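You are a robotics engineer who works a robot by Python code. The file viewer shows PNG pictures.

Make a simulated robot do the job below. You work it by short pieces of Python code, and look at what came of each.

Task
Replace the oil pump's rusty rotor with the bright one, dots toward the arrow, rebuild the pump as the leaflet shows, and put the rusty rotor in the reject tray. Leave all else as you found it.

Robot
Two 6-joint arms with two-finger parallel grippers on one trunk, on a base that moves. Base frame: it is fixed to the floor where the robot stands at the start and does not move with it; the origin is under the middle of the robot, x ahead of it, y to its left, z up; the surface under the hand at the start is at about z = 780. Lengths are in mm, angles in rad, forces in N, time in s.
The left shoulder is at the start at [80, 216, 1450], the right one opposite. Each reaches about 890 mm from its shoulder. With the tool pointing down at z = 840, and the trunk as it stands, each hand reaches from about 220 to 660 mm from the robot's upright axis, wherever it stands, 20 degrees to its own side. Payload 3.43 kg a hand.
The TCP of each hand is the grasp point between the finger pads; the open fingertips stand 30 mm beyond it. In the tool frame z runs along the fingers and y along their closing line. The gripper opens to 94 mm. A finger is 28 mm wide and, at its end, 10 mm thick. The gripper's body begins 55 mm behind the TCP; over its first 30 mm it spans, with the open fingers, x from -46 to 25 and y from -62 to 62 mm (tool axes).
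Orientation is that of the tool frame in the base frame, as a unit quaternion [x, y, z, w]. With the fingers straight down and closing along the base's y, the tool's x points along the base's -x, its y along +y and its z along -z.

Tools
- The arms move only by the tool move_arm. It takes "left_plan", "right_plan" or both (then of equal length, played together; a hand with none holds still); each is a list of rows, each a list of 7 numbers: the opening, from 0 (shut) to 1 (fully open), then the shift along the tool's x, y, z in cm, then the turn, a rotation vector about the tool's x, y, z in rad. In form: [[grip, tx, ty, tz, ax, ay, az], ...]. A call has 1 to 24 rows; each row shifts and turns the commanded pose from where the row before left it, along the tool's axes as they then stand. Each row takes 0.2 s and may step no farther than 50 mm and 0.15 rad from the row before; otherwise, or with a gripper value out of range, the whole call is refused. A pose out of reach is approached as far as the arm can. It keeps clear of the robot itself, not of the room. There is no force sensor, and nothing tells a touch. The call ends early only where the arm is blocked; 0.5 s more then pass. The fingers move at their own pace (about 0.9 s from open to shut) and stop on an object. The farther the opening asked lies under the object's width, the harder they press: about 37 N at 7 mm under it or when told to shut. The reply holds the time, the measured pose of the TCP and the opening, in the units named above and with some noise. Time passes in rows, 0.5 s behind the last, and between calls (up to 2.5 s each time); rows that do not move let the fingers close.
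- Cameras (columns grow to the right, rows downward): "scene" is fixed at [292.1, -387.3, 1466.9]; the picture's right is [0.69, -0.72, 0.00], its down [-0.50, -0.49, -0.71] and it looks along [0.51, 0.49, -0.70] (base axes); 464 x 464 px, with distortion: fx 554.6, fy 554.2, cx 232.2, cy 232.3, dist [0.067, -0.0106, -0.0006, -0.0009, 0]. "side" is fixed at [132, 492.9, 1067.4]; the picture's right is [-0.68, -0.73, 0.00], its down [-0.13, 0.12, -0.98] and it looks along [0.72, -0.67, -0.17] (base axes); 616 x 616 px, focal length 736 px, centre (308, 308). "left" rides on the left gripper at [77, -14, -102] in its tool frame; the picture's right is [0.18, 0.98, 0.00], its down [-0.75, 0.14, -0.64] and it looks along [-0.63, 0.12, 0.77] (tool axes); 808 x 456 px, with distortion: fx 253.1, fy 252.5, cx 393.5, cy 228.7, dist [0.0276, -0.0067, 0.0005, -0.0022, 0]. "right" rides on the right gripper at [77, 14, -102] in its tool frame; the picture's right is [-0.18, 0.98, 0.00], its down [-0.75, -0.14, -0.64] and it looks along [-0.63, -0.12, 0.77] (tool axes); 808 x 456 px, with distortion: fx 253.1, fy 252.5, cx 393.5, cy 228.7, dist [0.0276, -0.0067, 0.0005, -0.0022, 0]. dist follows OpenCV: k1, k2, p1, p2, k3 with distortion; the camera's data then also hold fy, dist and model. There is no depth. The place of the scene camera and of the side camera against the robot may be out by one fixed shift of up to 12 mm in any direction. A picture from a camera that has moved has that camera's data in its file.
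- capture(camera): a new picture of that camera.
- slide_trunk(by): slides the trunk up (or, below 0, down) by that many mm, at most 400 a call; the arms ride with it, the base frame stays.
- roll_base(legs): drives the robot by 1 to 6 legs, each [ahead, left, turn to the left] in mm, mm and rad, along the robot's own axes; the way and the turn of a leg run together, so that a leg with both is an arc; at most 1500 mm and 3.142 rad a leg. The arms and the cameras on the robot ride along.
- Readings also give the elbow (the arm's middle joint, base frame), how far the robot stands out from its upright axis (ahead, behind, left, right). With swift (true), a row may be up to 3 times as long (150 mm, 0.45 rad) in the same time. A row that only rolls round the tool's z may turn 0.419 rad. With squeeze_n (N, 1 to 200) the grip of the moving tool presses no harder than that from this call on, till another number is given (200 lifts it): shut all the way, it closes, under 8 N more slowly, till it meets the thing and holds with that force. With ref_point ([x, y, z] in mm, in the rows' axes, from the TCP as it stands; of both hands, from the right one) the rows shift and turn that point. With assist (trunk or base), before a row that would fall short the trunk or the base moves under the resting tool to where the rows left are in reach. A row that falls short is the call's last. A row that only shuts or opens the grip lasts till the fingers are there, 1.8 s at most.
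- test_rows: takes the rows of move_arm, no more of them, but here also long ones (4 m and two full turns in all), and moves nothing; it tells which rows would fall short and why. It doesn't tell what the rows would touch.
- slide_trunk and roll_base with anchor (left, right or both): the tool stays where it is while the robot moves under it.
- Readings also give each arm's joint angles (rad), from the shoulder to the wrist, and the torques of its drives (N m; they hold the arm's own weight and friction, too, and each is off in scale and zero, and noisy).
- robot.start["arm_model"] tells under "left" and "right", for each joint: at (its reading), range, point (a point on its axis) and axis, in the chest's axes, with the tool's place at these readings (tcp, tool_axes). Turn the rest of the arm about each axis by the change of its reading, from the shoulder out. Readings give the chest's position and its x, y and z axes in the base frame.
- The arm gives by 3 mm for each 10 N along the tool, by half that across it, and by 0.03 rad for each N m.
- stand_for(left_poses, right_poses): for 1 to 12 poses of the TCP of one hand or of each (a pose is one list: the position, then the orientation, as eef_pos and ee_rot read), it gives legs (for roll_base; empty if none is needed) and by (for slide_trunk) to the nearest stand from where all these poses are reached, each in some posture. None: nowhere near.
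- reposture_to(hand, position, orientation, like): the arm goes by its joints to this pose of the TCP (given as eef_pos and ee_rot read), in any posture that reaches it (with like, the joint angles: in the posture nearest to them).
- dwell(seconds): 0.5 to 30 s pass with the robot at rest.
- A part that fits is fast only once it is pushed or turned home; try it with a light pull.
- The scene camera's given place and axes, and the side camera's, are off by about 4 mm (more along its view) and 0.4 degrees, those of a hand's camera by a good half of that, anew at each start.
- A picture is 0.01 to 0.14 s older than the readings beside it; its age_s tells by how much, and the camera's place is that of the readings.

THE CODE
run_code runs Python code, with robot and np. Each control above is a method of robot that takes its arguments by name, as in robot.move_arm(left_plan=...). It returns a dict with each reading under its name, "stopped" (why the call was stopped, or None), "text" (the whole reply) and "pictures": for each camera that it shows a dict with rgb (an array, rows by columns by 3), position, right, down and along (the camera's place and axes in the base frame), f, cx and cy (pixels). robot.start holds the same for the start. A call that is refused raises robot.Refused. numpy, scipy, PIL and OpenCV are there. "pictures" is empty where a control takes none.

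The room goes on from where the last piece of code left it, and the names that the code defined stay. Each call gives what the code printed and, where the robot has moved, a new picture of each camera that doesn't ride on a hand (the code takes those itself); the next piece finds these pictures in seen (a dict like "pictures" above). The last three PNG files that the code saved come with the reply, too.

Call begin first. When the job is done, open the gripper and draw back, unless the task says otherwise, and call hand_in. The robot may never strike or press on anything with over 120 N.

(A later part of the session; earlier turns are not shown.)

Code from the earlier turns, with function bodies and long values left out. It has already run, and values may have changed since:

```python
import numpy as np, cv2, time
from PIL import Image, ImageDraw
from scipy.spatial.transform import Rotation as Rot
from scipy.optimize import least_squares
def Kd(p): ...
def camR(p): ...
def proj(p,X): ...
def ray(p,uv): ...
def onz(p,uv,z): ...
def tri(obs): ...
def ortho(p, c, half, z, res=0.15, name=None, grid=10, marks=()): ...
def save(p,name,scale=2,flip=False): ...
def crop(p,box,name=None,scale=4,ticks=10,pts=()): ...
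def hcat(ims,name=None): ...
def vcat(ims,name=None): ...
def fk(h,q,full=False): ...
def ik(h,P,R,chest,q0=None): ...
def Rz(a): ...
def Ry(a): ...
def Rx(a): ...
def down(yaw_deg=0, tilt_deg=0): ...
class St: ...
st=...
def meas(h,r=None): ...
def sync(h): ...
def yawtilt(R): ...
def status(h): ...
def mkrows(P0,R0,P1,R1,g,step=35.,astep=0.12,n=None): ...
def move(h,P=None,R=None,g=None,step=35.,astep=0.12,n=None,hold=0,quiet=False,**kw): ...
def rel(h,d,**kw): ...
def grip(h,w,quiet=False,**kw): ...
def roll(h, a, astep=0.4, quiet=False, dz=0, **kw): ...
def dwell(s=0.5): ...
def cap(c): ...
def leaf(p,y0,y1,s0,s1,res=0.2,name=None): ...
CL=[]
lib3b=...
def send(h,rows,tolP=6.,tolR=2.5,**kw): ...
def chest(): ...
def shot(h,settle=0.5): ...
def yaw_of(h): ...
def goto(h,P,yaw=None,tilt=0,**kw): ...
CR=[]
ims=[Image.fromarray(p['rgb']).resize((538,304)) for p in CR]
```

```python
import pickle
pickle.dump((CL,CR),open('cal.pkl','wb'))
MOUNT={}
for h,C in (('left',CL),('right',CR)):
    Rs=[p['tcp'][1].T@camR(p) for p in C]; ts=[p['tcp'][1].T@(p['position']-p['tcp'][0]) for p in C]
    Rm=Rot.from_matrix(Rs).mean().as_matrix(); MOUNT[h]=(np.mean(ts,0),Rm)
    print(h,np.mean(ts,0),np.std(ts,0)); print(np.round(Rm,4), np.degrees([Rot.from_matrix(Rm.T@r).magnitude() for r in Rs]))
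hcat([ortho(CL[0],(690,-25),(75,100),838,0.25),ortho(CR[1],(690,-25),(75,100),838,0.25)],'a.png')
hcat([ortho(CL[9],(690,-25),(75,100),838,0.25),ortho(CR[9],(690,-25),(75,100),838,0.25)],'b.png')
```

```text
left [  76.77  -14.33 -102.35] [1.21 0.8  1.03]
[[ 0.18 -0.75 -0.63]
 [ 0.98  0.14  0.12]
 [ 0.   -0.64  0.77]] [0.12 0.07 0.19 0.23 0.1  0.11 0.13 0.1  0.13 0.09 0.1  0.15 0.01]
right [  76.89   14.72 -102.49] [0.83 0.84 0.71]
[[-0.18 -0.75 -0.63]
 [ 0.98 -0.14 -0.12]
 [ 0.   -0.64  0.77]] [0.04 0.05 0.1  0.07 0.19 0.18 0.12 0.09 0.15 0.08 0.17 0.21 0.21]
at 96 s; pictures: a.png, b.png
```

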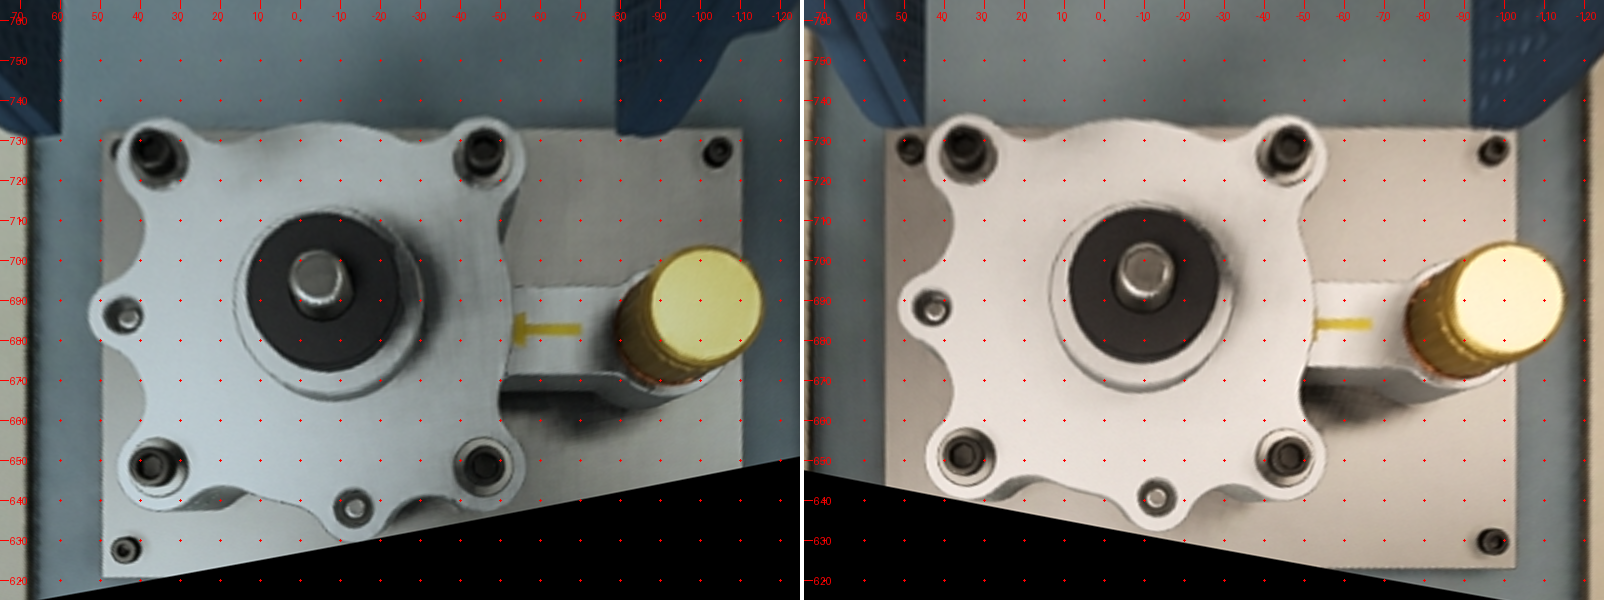

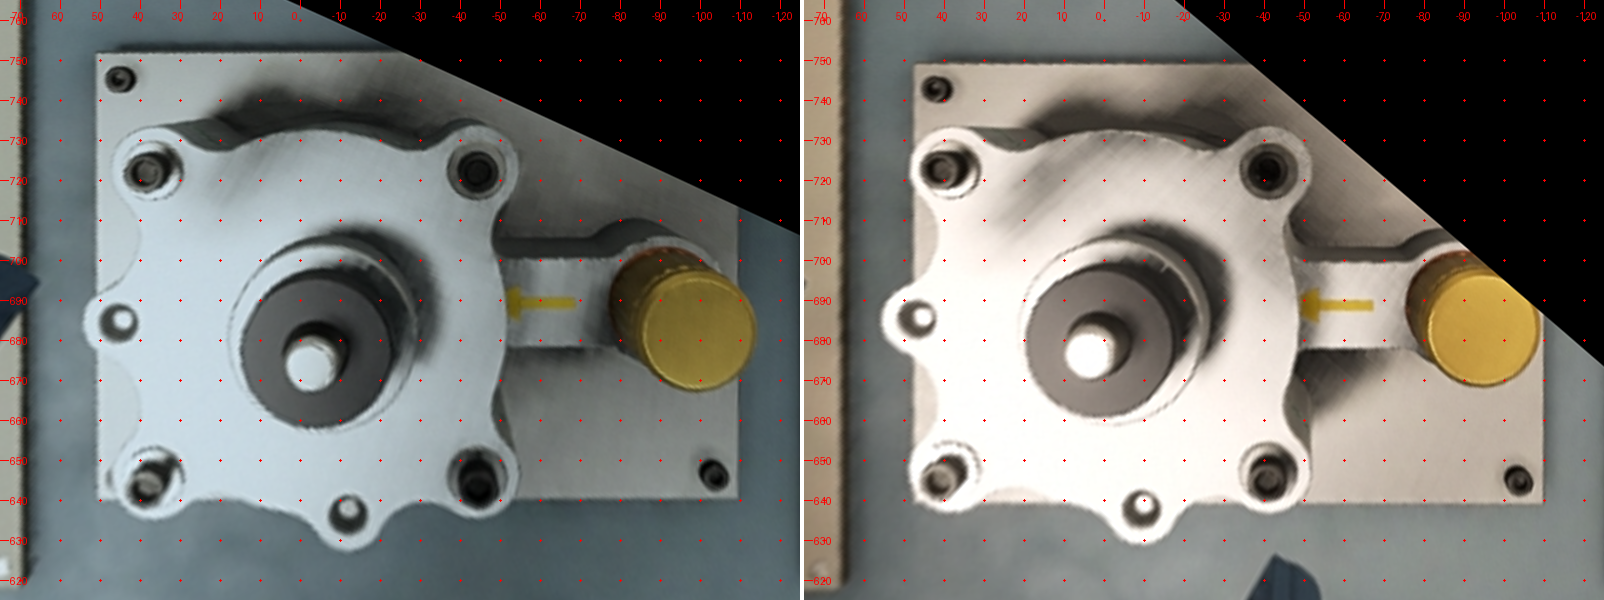

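```python
lib4 = r'''
from scipy.ndimage import map_coordinates, gaussian_filter
def fimg(p):
    if '_f' not in p: p['_f']=np.sqrt(np.asarray(p['rgb']).astype(np.float32)+10)*12
    return p['_f']
def samp(p,uv):
    f=fimg(p); sh=uv.shape[:-1]; u=uv.reshape(-1,2).astype(np.float32)
    o=np.stack([map_coordinates(f[...,c],[u[:,1],u[:,0]],order=1,mode='nearest') for c in range(3)],-1)
    return o.reshape(sh+(3,))
def circ(c,r,th): return np.stack([c[0]+r*np.cos(th),c[1]+r*np.sin(th),np.full(len(th),c[2])],1)
def edges(p,X,Xn,w=2.5,pol=0,thr=4.,mask=None):
    # X model points, Xn tangent-neighbour points ; returns found uv, normals, strength
    a=proj(p,X); t=proj(p,Xn)-a; t/=np.linalg.norm(t,axis=1,keepdims=True); n=np.stack([-t[:,1],t[:,0]],1)
    s=np.arange(-w-1,w+1.01,0.25)
    P=a[:,None,:]+s[None,:,None]*n[:,None,:]
    v=(samp(p,P)*2+samp(p,P+0.7*t[:,None,:])+samp(p,P-0.7*t[:,None,:]))/4
    g=(v[:,4:]-v[:,:-4]); ss=s[2:-2]
    g=np.linalg.norm(g,axis=2)/np.sqrt(3) if pol==0 else np.maximum(pol*g.mean(2),0)
    from scipy.ndimage import gaussian_filter1d
    g=gaussian_filter1d(g,1.2,axis=1,mode='nearest')
    k=np.argmax(g*(1-0.3*(ss/w)**2),1); k=np.clip(k,1,len(ss)-2); I=np.arange(len(k))
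    y0,y1,y2=g[I,k-1],g[I,k],g[I,k+1]; d=np.clip((y0-y2)/(2*(y0-2*y1+y2)-1e-9),-1,1)
    off=ss[k]+d*0.25; uv=a+off[:,None]*n
    H,W=p['rgb'].shape[:2]
    ok=(y1>thr)&(np.abs(off)<w)&(a[:,0]>3)&(a[:,0]<W-4)&(a[:,1]>3)&(a[:,1]<H-4)
    if mask is not None: ok&=mask(a)
    return uv,n,ok,y1
def withpose(p,pos,R):
    q=dict(p); q['position']=pos; q['right'],q['down'],q['along']=R[:,0],R[:,1],R[:,2]; return q
def adj(p,x):
    R=camR(p); return withpose(p,p['position']+R@x[:3],R@Rot.from_rotvec(x[3:6]/200).as_matrix())
'''
open('lib4.py','w').write(lib4); exec(lib4)
# coarse: blob centroids
F0={'s1':(724.5,36,841),'s2':(724.5,-45,841),'s3':(648,36,841),'s4':(648,-45,841),'c1':(626,55,790),'c2':(626,-124,790),'c3':(750,55,790),'c4':(750,-124,790),'seal':(686,-5,853)}
def blob(p,X,rad,it=3):
    g=np.asarray(p['rgb']).astype(float).mean(2); u=proj(p,X)[0]
    d=(np.array(X)-p['position'])@camR(p)[:,2]; r=rad*p['f']/d*1.5
    if not(r<u[0]<808-r and r<u[1]<(150 if abs(u[0]-394)>80 else 200)) : return None
    for i in range(it):
        yy,xx=np.mgrid[int(u[1]-r):int(u[1]+r)+2,int(u[0]-r):int(u[0]+r)+2]
        if yy.min()<0 or xx.min()<0 or xx.max()>807: return None
        v=g[yy,xx]; m=((xx-u[0])**2+(yy-u[1])**2<r*r)
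        lo,hi=np.percentile(v[m],[5,90]); w=np.clip((0.5*(lo+hi)-v)/(0.2*(hi-lo)),0,1)*m
        u=np.array([(w*xx).sum(),(w*yy).sum()])/w.sum()
    return u
for k,X in F0.items():
    obs=[(p,blob(p,X,16 if k=='seal' else 5.5)) for p in CR+CL]; obs=[o for o in obs if o[1] is not None]
    X,res=tri(obs); print(k,X,len(obs),np.round(np.linalg.norm(res,axis=1),1))
```

```text
s1 [723.59  33.95 843.2 ] 22 [3.8 1.5 0.9 3.4 1.3 2.4 2.7 3.4 3.2 3.2 0.6 1.4 0.7 0.9 1.9 1.2 1.7 0.6 1.2 1.1 1.7 5.1]
s2 [722.45 -43.8  845.55] 25 [2.8 1.  0.3 2.1 4.  6.  0.5 4.  3.7 4.8 4.  4.7 0.7 1.2 3.2 2.1 1.  1.5 2.  2.5 3.7 0.8 3.6 3.5 3.3]
s3 [649.12  33.36 846.87] 19 [5.3 1.  2.4 2.2 3.9 3.3 3.3 2.3 3.6 2.1 3.6 3.1 2.4 1.4 3.4 0.8 0.3 1.4 2. ]
s4 [647.76 -44.33 843.03] 19 [3.9 1.  1.2 1.8 3.6 0.7 5.4 3.1 2.  1.3 2.4 2.1 1.7 0.4 2.7 3.9 2.3 0.6 1.6]
c1 [626.56  57.74 796.83] 16 [ 2.4  4.3  5.3  5.   4.5  1.7  6.7  4.3  3.7  4.6  3.6  1.3  4.3  6.9  7.4 10.8]
c2 [ 626.33 -117.5   799.51] 9 [2.8 1.1 4.4 2.8 2.2 0.9 2.4 1.3 3.2]
c3 [750.18  59.23 790.38] 20 [ 3.8  2.   1.8  5.3  4.   5.4 10.8  9.7  4.   1.5  5.8  2.9  2.2  3.   5.1  3.6  7.9  6.4  2.9 25.4]
c4 [ 748.08 -122.11  792.84] 13 [1.1 4.3 6.8 1.  7.5 0.2 0.4 1.2 1.2 2.  3.3 1.3 2.2]
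seal [687.12 -10.78 848.33] 24 [ 2.9  4.3  1.8  3.5  6.9  5.9  4.5  9.8  4.5 11.8  2.6  5.1  2.4  1.4  2.3  1.1  3.9  7.6  4.1  1.1  7.5  6.7  7.6  2.7]
at 96 s; pictures: none, as the robot has not moved
```

```python
def fingermask(p):
    f=np.asarray(p['rgb']).astype(float); f=cv2.GaussianBlur(f,(0,0),1)
    m=((f[...,2]>f[...,0]*1.45+3)&(f[...,0]<60)).astype(np.uint8)
    m[255:,170:640]=1
    m=cv2.dilate(m,np.ones((9,9),np.uint8))
    return lambda a: m[np.clip(a[:,1].astype(int),0,455),np.clip(a[:,0].astype(int),0,807)]==0
ALL=CL+CR
for p in ALL: p['_m']=fingermask(p)
D=np.radians
FE={ # name: [cx,cy,z,r], angle range
'l1':([724,35,836,10.5],(-30,120)),'l2':([724,-45,836,10.5],(-120,30)),'l3':([648,35,836,10.5],(60,210)),'l4':([648,-45,836,10.5],(150,300)),
'd1':([686,44.5,836,4.7],(0,360)),'d2':([637.5,-13,836,4.7],(0,360)),
'ld1':([686,44.5,836,9],(30,150)),'ld2':([637.5,-13,836,9],(125,245)),
'boss':([686,-6,848,21],(0,360)),'seal':([686,-6,856,16],(0,360)),'cap':([686,-92,851,11.5],(0,360)),
}
def draw(p,FE,box=None,scale=4):
    pts=np.concatenate([proj(p,circ(v[0][:3],v[0][3],D(np.linspace(*v[1],24)))) for v in FE.values()])
    if box is None: box=(pts[:,0].min()-8,max(0,pts[:,1].min()-8),pts[:,0].max()+8,pts[:,1].max()+8)
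    return crop(p,box,scale=scale,pts=pts,ticks=0)
vcat([hcat([draw(ALL[i],FE,scale=3) for i in (0,9)]),hcat([draw(ALL[i],FE,scale=3) for i in (14,22)])],'a.png')
```

```text
at 96 s; pictures: a.png
```

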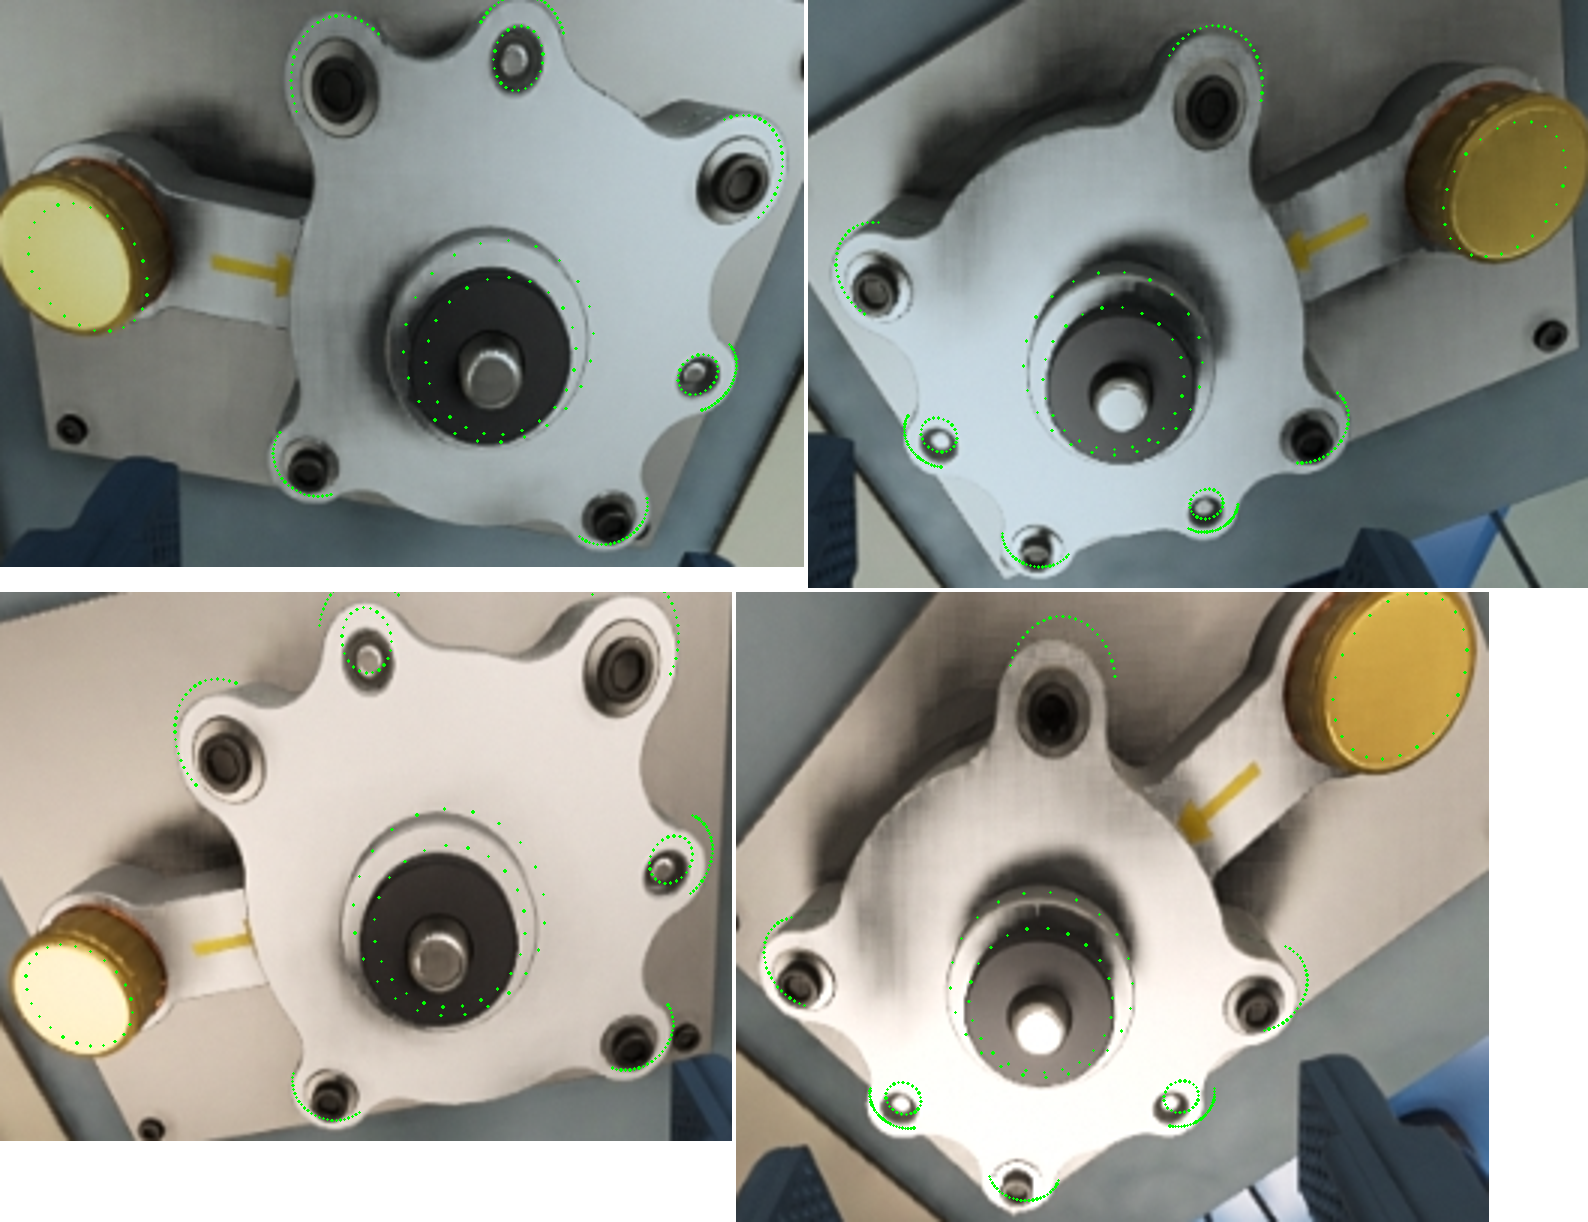

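```python
def grad(p):
    if '_g' not in p:
        f=cv2.GaussianBlur(fimg(p),(0,0),0.7)
        p['_g']=(cv2.Sobel(f,cv2.CV_32F,1,0,ksize=3)/8,cv2.Sobel(f,cv2.CV_32F,0,1,ksize=3)/8)
    return p['_g']
def shiftsearch(p,c,r,rng=(0,360),w=7,pol=0,n=40):
    th=D(np.linspace(*rng,n,endpoint=False)); a=proj(p,circ(c,r,th)); o=proj(p,circ(c,r+0.1,th))-a
    t=proj(p,circ(c,r,th+0.01))-a; t/=np.linalg.norm(t,axis=1,keepdims=True); nn=np.stack([-t[:,1],t[:,0]],1); nn*=np.sign((nn*o).sum(1))[:,None]
    if a.min()<3 or a[:,0].max()>804 or ('_m' in p and not p['_m'](a).all()): return None
    gx,gy=grad(p); s=np.arange(-w,w+.01,0.5); SX,SY=np.meshgrid(s,s)
    U=(a[None,:,0]+SX.reshape(-1,1)).astype(np.float32); V=(a[None,:,1]+SY.reshape(-1,1)).astype(np.float32)
    g=cv2.remap(gx,U,V,cv2.INTER_LINEAR)*nn[None,:,0,None]+cv2.remap(gy,U,V,cv2.INTER_LINEAR)*nn[None,:,1,None]
    g=np.linalg.norm(g,axis=2) if pol==0 else np.maximum(pol*g.mean(2),0)
    sc=np.sqrt(g).mean(1); k=np.argmax(sc)
    return proj(p,c)[0]+np.array([SX.ravel()[k],SY.ravel()[k]])
PF={'d1':([686,44,836],4.6,1),'d2':([637.5,-13,836],4.6,1),'seal':([686,-7,857],16,1),'cap':([686,-93,853],12.3,0),'shaft':([686,-7,866],5.3,-1)}
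obs=[]
for i,p in enumerate(ALL):
    for j,(k,(c,r,pol)) in enumerate(PF.items()):
        u=shiftsearch(p,np.array(c,float),r,pol=pol)
        if u is not None: obs.append((i,j,u))
def res(x):
    he={'left':x[:6],'right':x[6:12]}; X=x[12:].reshape(-1,3); ps=[adj(p,he[p['hand']]) for p in ALL]
    return np.r_[np.concatenate([proj(ps[i],X[j])[0]-u for i,j,u in obs]),x[:12]/4]
x0=np.r_[np.zeros(12),np.concatenate([v[0] for v in PF.values()])]
s=least_squares(res,x0,loss='soft_l1',f_scale=1.0)
print(s.x[:12].reshape(2,6)); print(s.x[12:].reshape(-1,3)); 
r=s.fun[:-12].reshape(-1,2)
for i in range(len(ALL)): print(i,' '.join('%s(%.1f %.1f)'%(list(PF)[o[1]],*r[n]) for n,o in enumerate(obs) if o[0]==i))
HE0=s.x[:12].reshape(2,6).copy()
```

```text
[[-0.18 -4.27  0.74 -2.24  0.14  1.52]
 [ 2.25 -3.89 -3.29 -2.06  0.11 -2.03]]
[[685.23  44.58 835.56]
 [637.09 -12.68 835.4 ]
 [685.03  -6.94 856.13]
 [685.19 -96.9  844.22]
 [685.4   -7.72 864.37]]
0 d1(0.5 -0.6) d2(0.1 0.2) seal(0.8 -2.8) cap(0.9 0.4) shaft(0.4 -0.6)
1 d1(0.3 0.7) d2(-0.1 1.1) seal(0.3 4.5) cap(0.7 1.4) shaft(0.4 1.1)
2 d1(-0.4 0.3) seal(-0.9 -1.1) cap(0.2 1.1) shaft(-0.3 0.7)
3 d1(0.2 -2.5) d2(-0.0 -1.7) seal(1.8 0.4) shaft(-0.3 -2.3)
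4 d2(-0.0 -0.9) seal(0.7 -0.1) cap(0.6 -0.2) shaft(0.3 -1.3)
5 d1(-1.3 -2.2) d2(0.1 -0.3) seal(-1.5 1.6) shaft(-0.2 -1.8)
6 d2(-0.1 -1.4) seal(1.1 -1.2) cap(0.6 -0.7) shaft(1.0 -1.6)
7 d1(0.4 1.9) d2(-0.2 2.3) seal(0.3 0.4) shaft(0.2 2.0)
8 d1(-0.3 0.6) d2(-1.1 0.4) seal(-1.4 -0.3) shaft(-1.0 1.3)
9 d1(-0.4 -0.2) d2(0.1 -0.6) seal(-1.6 -1.9) cap(-0.0 -2.4) shaft(-0.2 -0.6)
10 d1(-0.9 1.3) d2(-0.4 0.3) seal(-1.6 -0.5) cap(-1.0 0.1) shaft(-1.2 1.4)
11 d1(0.4 0.5) d2(0.1 0.9) seal(0.9 -0.3) shaft(-0.3 2.3)
12 cap(1.7 1.4) shaft(0.0 0.1)
13 d1(-0.6 -0.2) seal(-1.8 -0.8) cap(-2.2 -1.1) shaft(-1.9 -0.2)
14 d1(-1.4 -0.3) d2(-1.6 -1.2) seal(-0.7 -1.3) cap(-1.8 -1.8) shaft(-2.1 -1.6)
15 d1(-0.4 0.5) d2(-0.5 -0.4) seal(-0.7 2.6) cap(-0.5 -1.3) shaft(-0.4 -0.1)
16 d2(0.9 0.7) seal(0.5 -0.0) cap(-0.3 -0.1) shaft(-0.2 0.8)
17 d1(2.1 0.2) d2(0.9 -0.4) seal(-0.2 0.5) cap(-0.1 1.0) shaft(1.2 0.4)
18 d1(2.5 2.0) d2(1.8 1.3) seal(1.5 1.2) cap(2.7 1.7) shaft(1.8 2.3)
19 d2(-0.2 1.0) seal(-1.2 0.3) cap(-1.2 0.4) shaft(-0.3 1.2)
20 d1(-1.8 -0.2) d2(-1.4 -0.3) seal(-0.1 2.1) shaft(-2.1 -2.0)
21 d1(0.2 -0.5) d2(0.6 0.2) seal(0.5 -0.2) shaft(0.4 -0.0)
22 d1(0.8 -0.3) d2(0.6 0.0) seal(-0.0 -0.4) shaft(0.4 0.2)
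23 d1(0.5 -0.9) d2(0.5 -0.2) seal(0.2 -0.5) cap(1.3 0.8) shaft(0.5 -0.2)
24 d1(0.1 -0.1) d2(1.0 -0.4) seal(0.5 0.4) shaft(0.2 -0.1)
25 cap(0.2 -2.1)
at 96 s; pictures: none, as the robot has not moved
```

```python
goto('right',(712,-10,925),0,0)
T=[]
def rec(tag):
    p=cap('right'); p['hand']='right'; p['tcp']=meas('right'); p['cmd']=st.cmd['right']; p['q']=np.array(st.last['right_joint angles']); p['tag']=tag; p['chest']=chest(); p['t']=st.last['clock']; T.append(p)
rec('move'); rec('again')
for i in range(3): dwell(0.5); rec('dwell')
for i in range(2): move('right',n=1,quiet=True); rec('zero')
for d in [(0.5,0,0),(0.5,0,0),(0.5,0,0),(-0.5,0,0),(0,0.5,0),(0,0.5,0),(0,0.5,0),(0,-0.5,0),(0,0,-1),(0,0,-1),(0,0,-1),(0,0,1),(0,0,1),(5,0,0),(-5,0,0),(0,5,0),(0,-5,0)]:
    rel('right',d,quiet=True); rec(str(d))
dwell(2); rec('dwell')
# relative image motion by ECC on the cover top view
ref=T[0]
def orth_g(p,pose,c=(686,-6),half=52,z=835.5,res=0.4):
    q=withpose(p,pose['position'],camR(pose))
    return np.asarray(ortho(q,c,half,z,res,grid=0)).astype(np.float32).mean(2)
g0=orth_g(ref,ref)
for p in T:
    g=orth_g(p,ref); W=np.eye(2,3,dtype=np.float32)
    cc,W=cv2.findTransformECC(g0,g,W,cv2.MOTION_AFFINE,(3,100,1e-6),None,3)
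    c=np.array([130,130.,1]); d=W@c-c[:2]; sc=np.sqrt(np.linalg.det(W[:,:2]))
    H=ref['position'][2]-840; dz=H/sc-H
    vis=np.array([d[1]*.4,d[0]*.4,dz]); vis[:2]+= (np.array([686,-6])-ref['position'][:2])*(1/sc-1)*-1
    print('%-14s t=%.1f cmd'%(p['tag'],p['t']),p['cmd'][0]-ref['cmd'][0],'tcp',p['tcp'][0]-p['cmd'][0],'cam',p['position']-p['cmd'][0]-p['cmd'][1]@MOUNT['right'][0],'vis-cmd',vis-(p['cmd'][0]-ref['cmd'][0]),'fk',fk('right',p['q'])[0]-fk('right',ref['q'])[0]-(p['cmd'][0]-ref['cmd'][0]))
```

```text
right t=97 P=[712.9 -10.8 923.9] ytr=[ 0.    0.11 -0.23] dP=[ 0.9 -0.8 -1.1] dR=[-0.23 -0.11 -0.  ] w=93.8 q=[-0.55  0.29  0.    1.45 -0.01 -1.74  0.55]
move           t=97.4 cmd [0. 0. 0.] tcp [ 0.9 -0.8 -1.1] cam [-0.51  0.48 -2.49] vis-cmd [-0. -0.  0.] fk [0. 0. 0.]
again          t=97.4 cmd [0. 0. 0.] tcp [ 0.9 -0.8 -1.1] cam [-0.51  0.48 -2.49] vis-cmd [ 0. -0.  0.] fk [0. 0. 0.]
dwell          t=97.9 cmd [0. 0. 0.] tcp [ 1.  -0.9 -0.9] cam [-0.51  0.38 -2.29] vis-cmd [-0.77 -0.07 -0.19] fk [0. 0. 0.]
dwell          t=98.4 cmd [0. 0. 0.] tcp [ 0.9 -0.9 -0.8] cam [-0.61  0.38 -2.29] vis-cmd [-0.62 -0.04 -0.17] fk [0. 0. 0.]
dwell          t=98.9 cmd [0. 0. 0.] tcp [ 0.9 -0.9 -0.9] cam [-0.61  0.38 -2.29] vis-cmd [-0.64 -0.05 -0.22] fk [0. 0. 0.]
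zero           t=99.2 cmd [0. 0. 0.] tcp [ 0.9 -0.9 -0.9] cam [-0.61  0.38 -2.29] vis-cmd [-0.62 -0.06 -0.23] fk [0. 0. 0.]
zero           t=99.5 cmd [0. 0. 0.] tcp [ 0.9 -0.9 -0.9] cam [-0.61  0.38 -2.29] vis-cmd [-0.62 -0.05 -0.22] fk [0. 0. 0.]
(0.5, 0, 0)    t=99.9 cmd [0.5 0.  0. ] tcp [ 0.5 -0.9 -1.3] cam [-1.01  0.48 -2.69] vis-cmd [-1.11 -0.05 -0.22] fk [-0.47  0.02 -0.64]
(0.5, 0, 0)    t=100.5 cmd [1. 0. 0.] tcp [ 0.8 -0.2 -1.6] cam [-0.11  0.58 -2.69] vis-cmd [-0.62  0.76  0.33] fk [0.34 0.82 0.23]
(0.5, 0, 0)    t=100.7 cmd [1.5 0.  0. ] tcp [ 0.3 -0.4 -1.6] cam [-0.61  0.48 -2.79] vis-cmd [-1.23  0.55 -0.26] fk [-0.16  0.82  0.23]
(-0.5, 0, 0)   t=101.0 cmd [1. 0. 0.] tcp [ 0.8 -0.4 -1.7] cam [-0.11  0.48 -2.79] vis-cmd [-0.76  0.48 -0.29] fk [0.34 0.82 0.23]
(0, 0.5, 0)    t=101.4 cmd [1.  0.5 0. ] tcp [ 0.9 -0.8 -1.1] cam [-0.01 -0.02 -2.19] vis-cmd [-0.8  -0.05 -0.04] fk [0.31 0.3  0.87]
(0, 0.5, 0)    t=101.8 cmd [1. 1. 0.] tcp [-0.2 -0.2 -0.2] cam [-0.41  1.78 -1.09] vis-cmd [-0.78  0.02  0.23] fk [-0.14  0.6   0.23]
(0, 0.5, 0)    t=102.1 cmd [1.  1.5 0. ] tcp [-0.3 -0.7 -0.3] cam [-0.51  1.28 -1.19] vis-cmd [-1.1  -0.15 -0.1 ] fk [-0.14  0.1   0.23]
(0, -0.5, 0)   t=102.4 cmd [1. 1. 0.] tcp [-0.4 -0.3 -0.4] cam [-0.51  1.78 -1.19] vis-cmd [-1.12  0.3  -0.14] fk [-0.14  0.6   0.23]
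(0, 0, -1)     t=103.1 cmd [ 1.  1. -1.] tcp [ 0.4  0.  -1.1] cam [-0.81  1.78 -0.99] vis-cmd [-0.98  0.35  0.31] fk [-0.29  0.51  0.6 ]
(0, 0, -1)     t=103.9 cmd [ 1.  1. -2.] tcp [-0.9 -0.5 -0.9] cam [ 0.79  0.58 -2.39] vis-cmd [-1.05 -0.02 -0.06] fk [ 0.4  -0.14  0.64]
(0, 0, -1)     t=104.4 cmd [ 1.  1. -3.] tcp [ 0.4 -0.4 -1.6] cam [ 0.49  1.08 -0.69] vis-cmd [-0.79  0.33  0.31] fk [0.75 0.07 0.18]
(0, 0, 1)      t=104.8 cmd [ 1.  1. -2.] tcp [ 0.2 -0.2 -1.8] cam [ 1.59  1.18 -1.09] vis-cmd [-0.62  0.36 -0.84] fk [ 0.73  0.06 -0.18]
(0, 0, 1)      t=105.3 cmd [ 1.  1. -1.] tcp [-0.5 -1.9 -0.2] cam [-0.71  0.58 -2.29] vis-cmd [-0.95 -0.2  -0.15] fk [ 0.51 -0.07  1.23]
(5, 0, 0)      t=106.0 cmd [ 6.  1. -1.] tcp [-0.5 -0.9 -1.3] cam [-0.61  0.68 -0.39] vis-cmd [-1.5   0.3   0.72] fk [-0.18  0.4   0.69]
(-5, 0, 0)     t=106.4 cmd [ 1.  1. -1.] tcp [-1.2 -0.4 -0.5] cam [-1.41  0.98 -0.39] vis-cmd [-0.5   0.55  0.32] fk [-0.86  0.16  0.32]
(0, 5, 0)      t=107.1 cmd [ 1.  6. -1.] tcp [-1.1 -0.1 -0.6] cam [-1.11  0.18 -0.59] vis-cmd [-1.27  0.42  0.12] fk [0.25 0.17 1.4 ]
(0, -5, 0)     t=107.6 cmd [ 1.  1. -1.] tcp [-0.1  1.2 -1. ] cam [-0.01  1.98  0.01] vis-cmd [-1.05  1.48  1.11] fk [-0.25  1.07  1.05]
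dwell          t=109.6 cmd [ 1.  1. -1.] tcp [-0.   1.2 -0.9] cam [0.09 2.08 0.01] vis-cmd [-0.99  1.31  0.87] fk [-0.25  1.07  1.05]
at 110 s; pictures: scene, side
```

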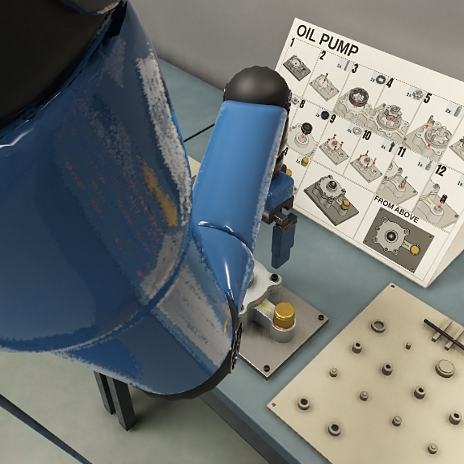

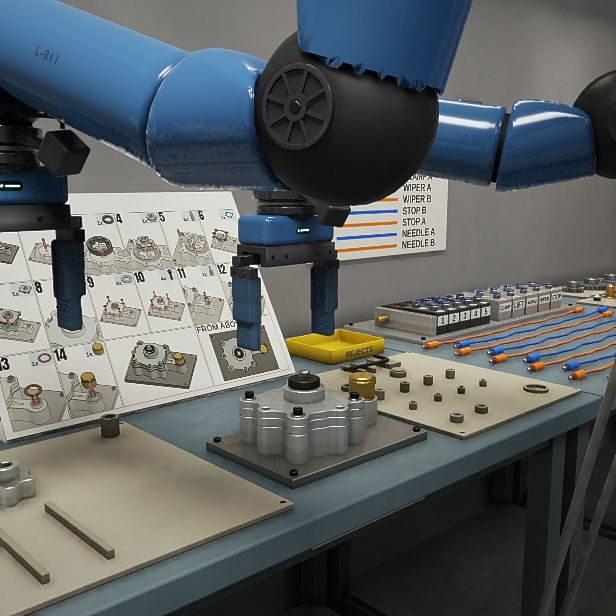

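```python
def res(x):
    he={'left':x[:6],'right':x[6:12]}; X=x[12:27].reshape(-1,3); dv=x[27:].reshape(-1,6); ps=[adj(p,he[p['hand']]+dv[i]) for i,p in enumerate(ALL)]
    return np.r_[np.concatenate([(proj(ps[i],X[j])[0]-u)*(0.3 if j in(2,) else 1)/0.4 for i,j,u in obs]),x[:12]/4,(dv/np.array([.8,.8,.8,.3,.3,.3])).ravel()]
s=least_squares(res,np.r_[s.x[:27],np.zeros(6*26)],loss='soft_l1',f_scale=2.0)
print(s.x[:12].reshape(2,6)); print(s.x[12:27].reshape(-1,3))
HE={'left':s.x[:6].copy(),'right':s.x[6:12].copy()}; DV=s.x[27:].reshape(-1,6).copy()
A=[adj(p,HE[p['hand']]+DV[i]) for i,p in enumerate(ALL)]
hcat([ortho(A[1],(690,-30),(90,115),788,0.28),ortho(A[23],(690,-30),(90,115),788,0.28)],'a.png')
ortho(A[13],(740,-280),(170,150),783,0.3,'b.png',20)
ortho(A[15],(740,220),(170,150),783,0.3,'c.png',20)
```

```text
[[-0.36 -3.01  0.67 -1.66  0.57  1.16]
 [ 0.95 -2.17 -3.13 -1.02  0.36  0.16]]
[[685.3   44.3  837.  ]
 [637.26 -12.5  837.  ]
 [684.95  -7.06 857.95]
 [684.95 -96.3  845.96]
 [685.43  -7.8  866.34]]
at 110 s; pictures: a.png, b.png, c.png
```

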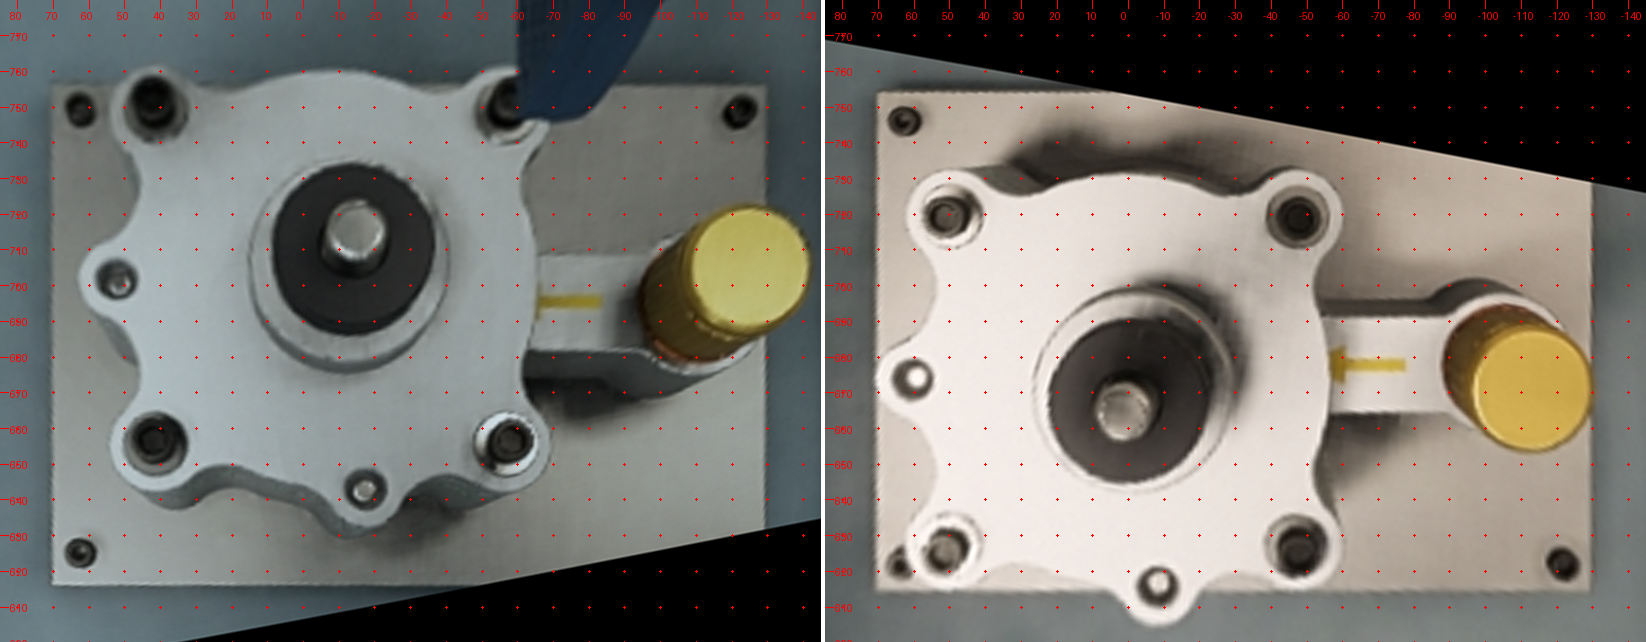

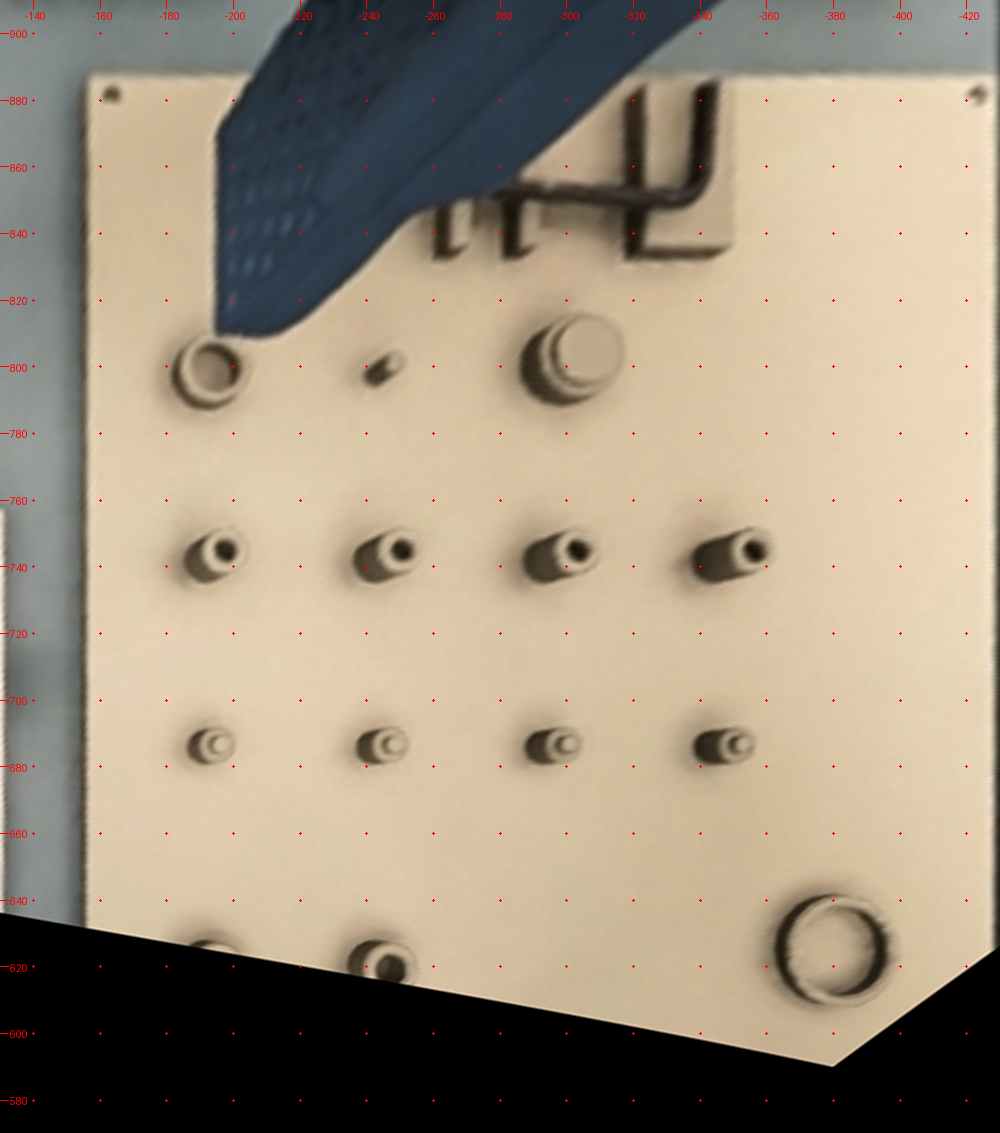

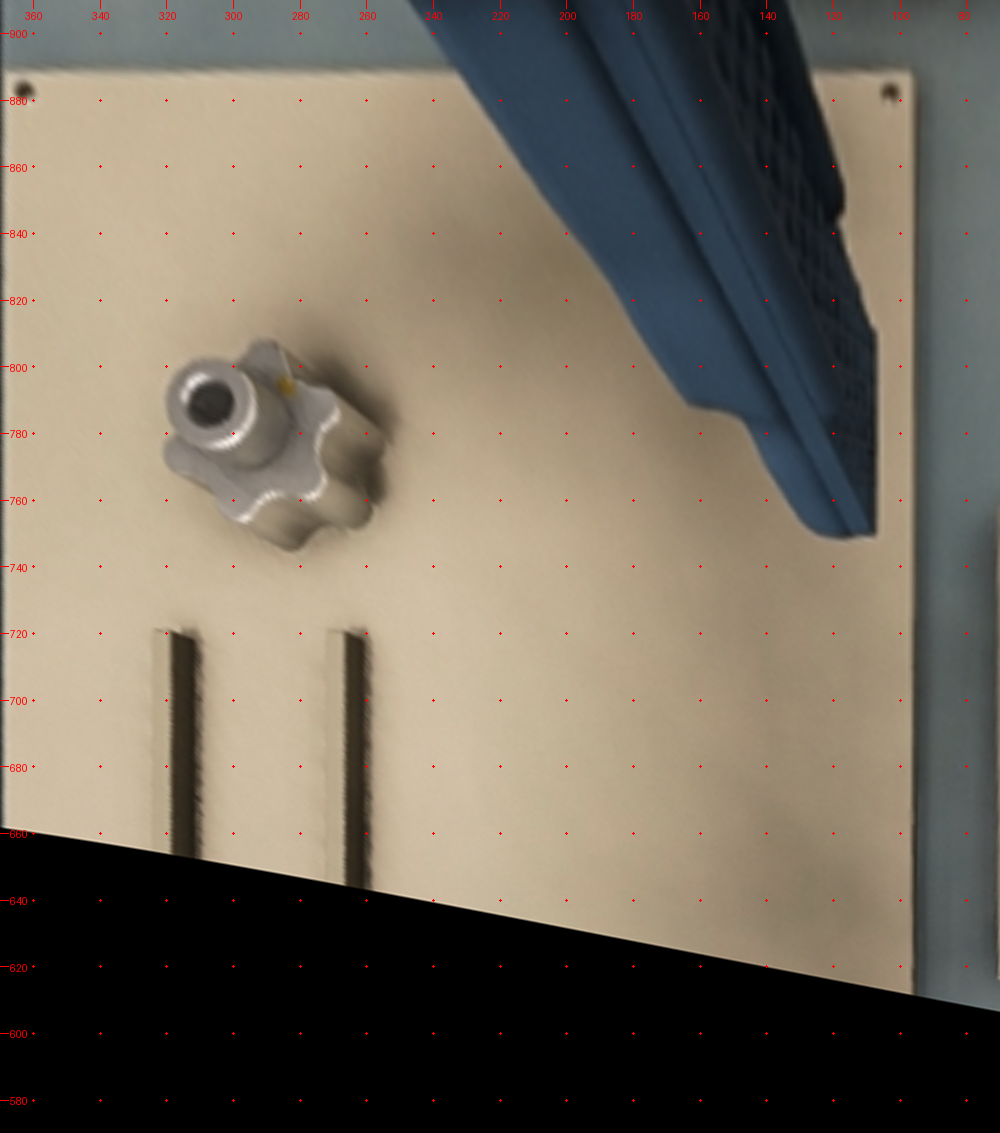

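```python
BR=[]
goto('right',(740,-210,930),0)
for P,yaw in [((740,-215,880),0),((750,-310,880),0),((790,-250,880),0),((870,-290,870),0),((830,-290,880),90),((720,-230,880),90),((720,-280,880),-90),((830,-300,880),-90),((680,-260,900),150),((690,-300,900),0)]:
    goto('right',P,yaw,quiet=True); BR.append(shot('right'))
BL=[]
for P,yaw in [((805,280,880),0),((775,255,880),-90),((775,310,880),90),((700,280,890),0),((720,170,900),0)]:
    goto('left',P,yaw,quiet=True); BL.append(shot('left'))
goto('left',(720,280,950),0)
a=lambda p: adj(p,HE[p['hand']])
hcat([ortho(a(BR[3]),(850,-295),(45,65),795,0.16),ortho(a(BR[7]),(850,-295),(45,65),795,0.16)],'a.png')
hcat([ortho(a(BL[i]),(775,280),38,799,0.14) for i in range(3)],'b.png')
ims=[Image.fromarray(p['rgb']).resize((538,304)) for p in BR+BL]
vcat([hcat(ims[i:i+3]) for i in range(0,15,3)],'c.png')
```

```text
right t=111 P=[ 738.9 -213.5  930.6] ytr=[-0.11 -0.    0.  ] dP=[-1.1 -3.5  0.6] dR=[-0.    0.   -0.11] w=93.8 q=[-0.08  0.18  0.    1.62  0.   -1.8   0.08]
left t=149 P=[722.  279.2 951.1] ytr=[-0.34  0.23  0.  ] dP=[ 2.  -0.8  1.1] dR=[-0.   -0.23 -0.34] w=94.2 q=[ 0.24  0.17  0.    1.7   0.   -1.86 -0.24]
at 149 s; pictures: scene, side, a.png, b.png, c.png
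```

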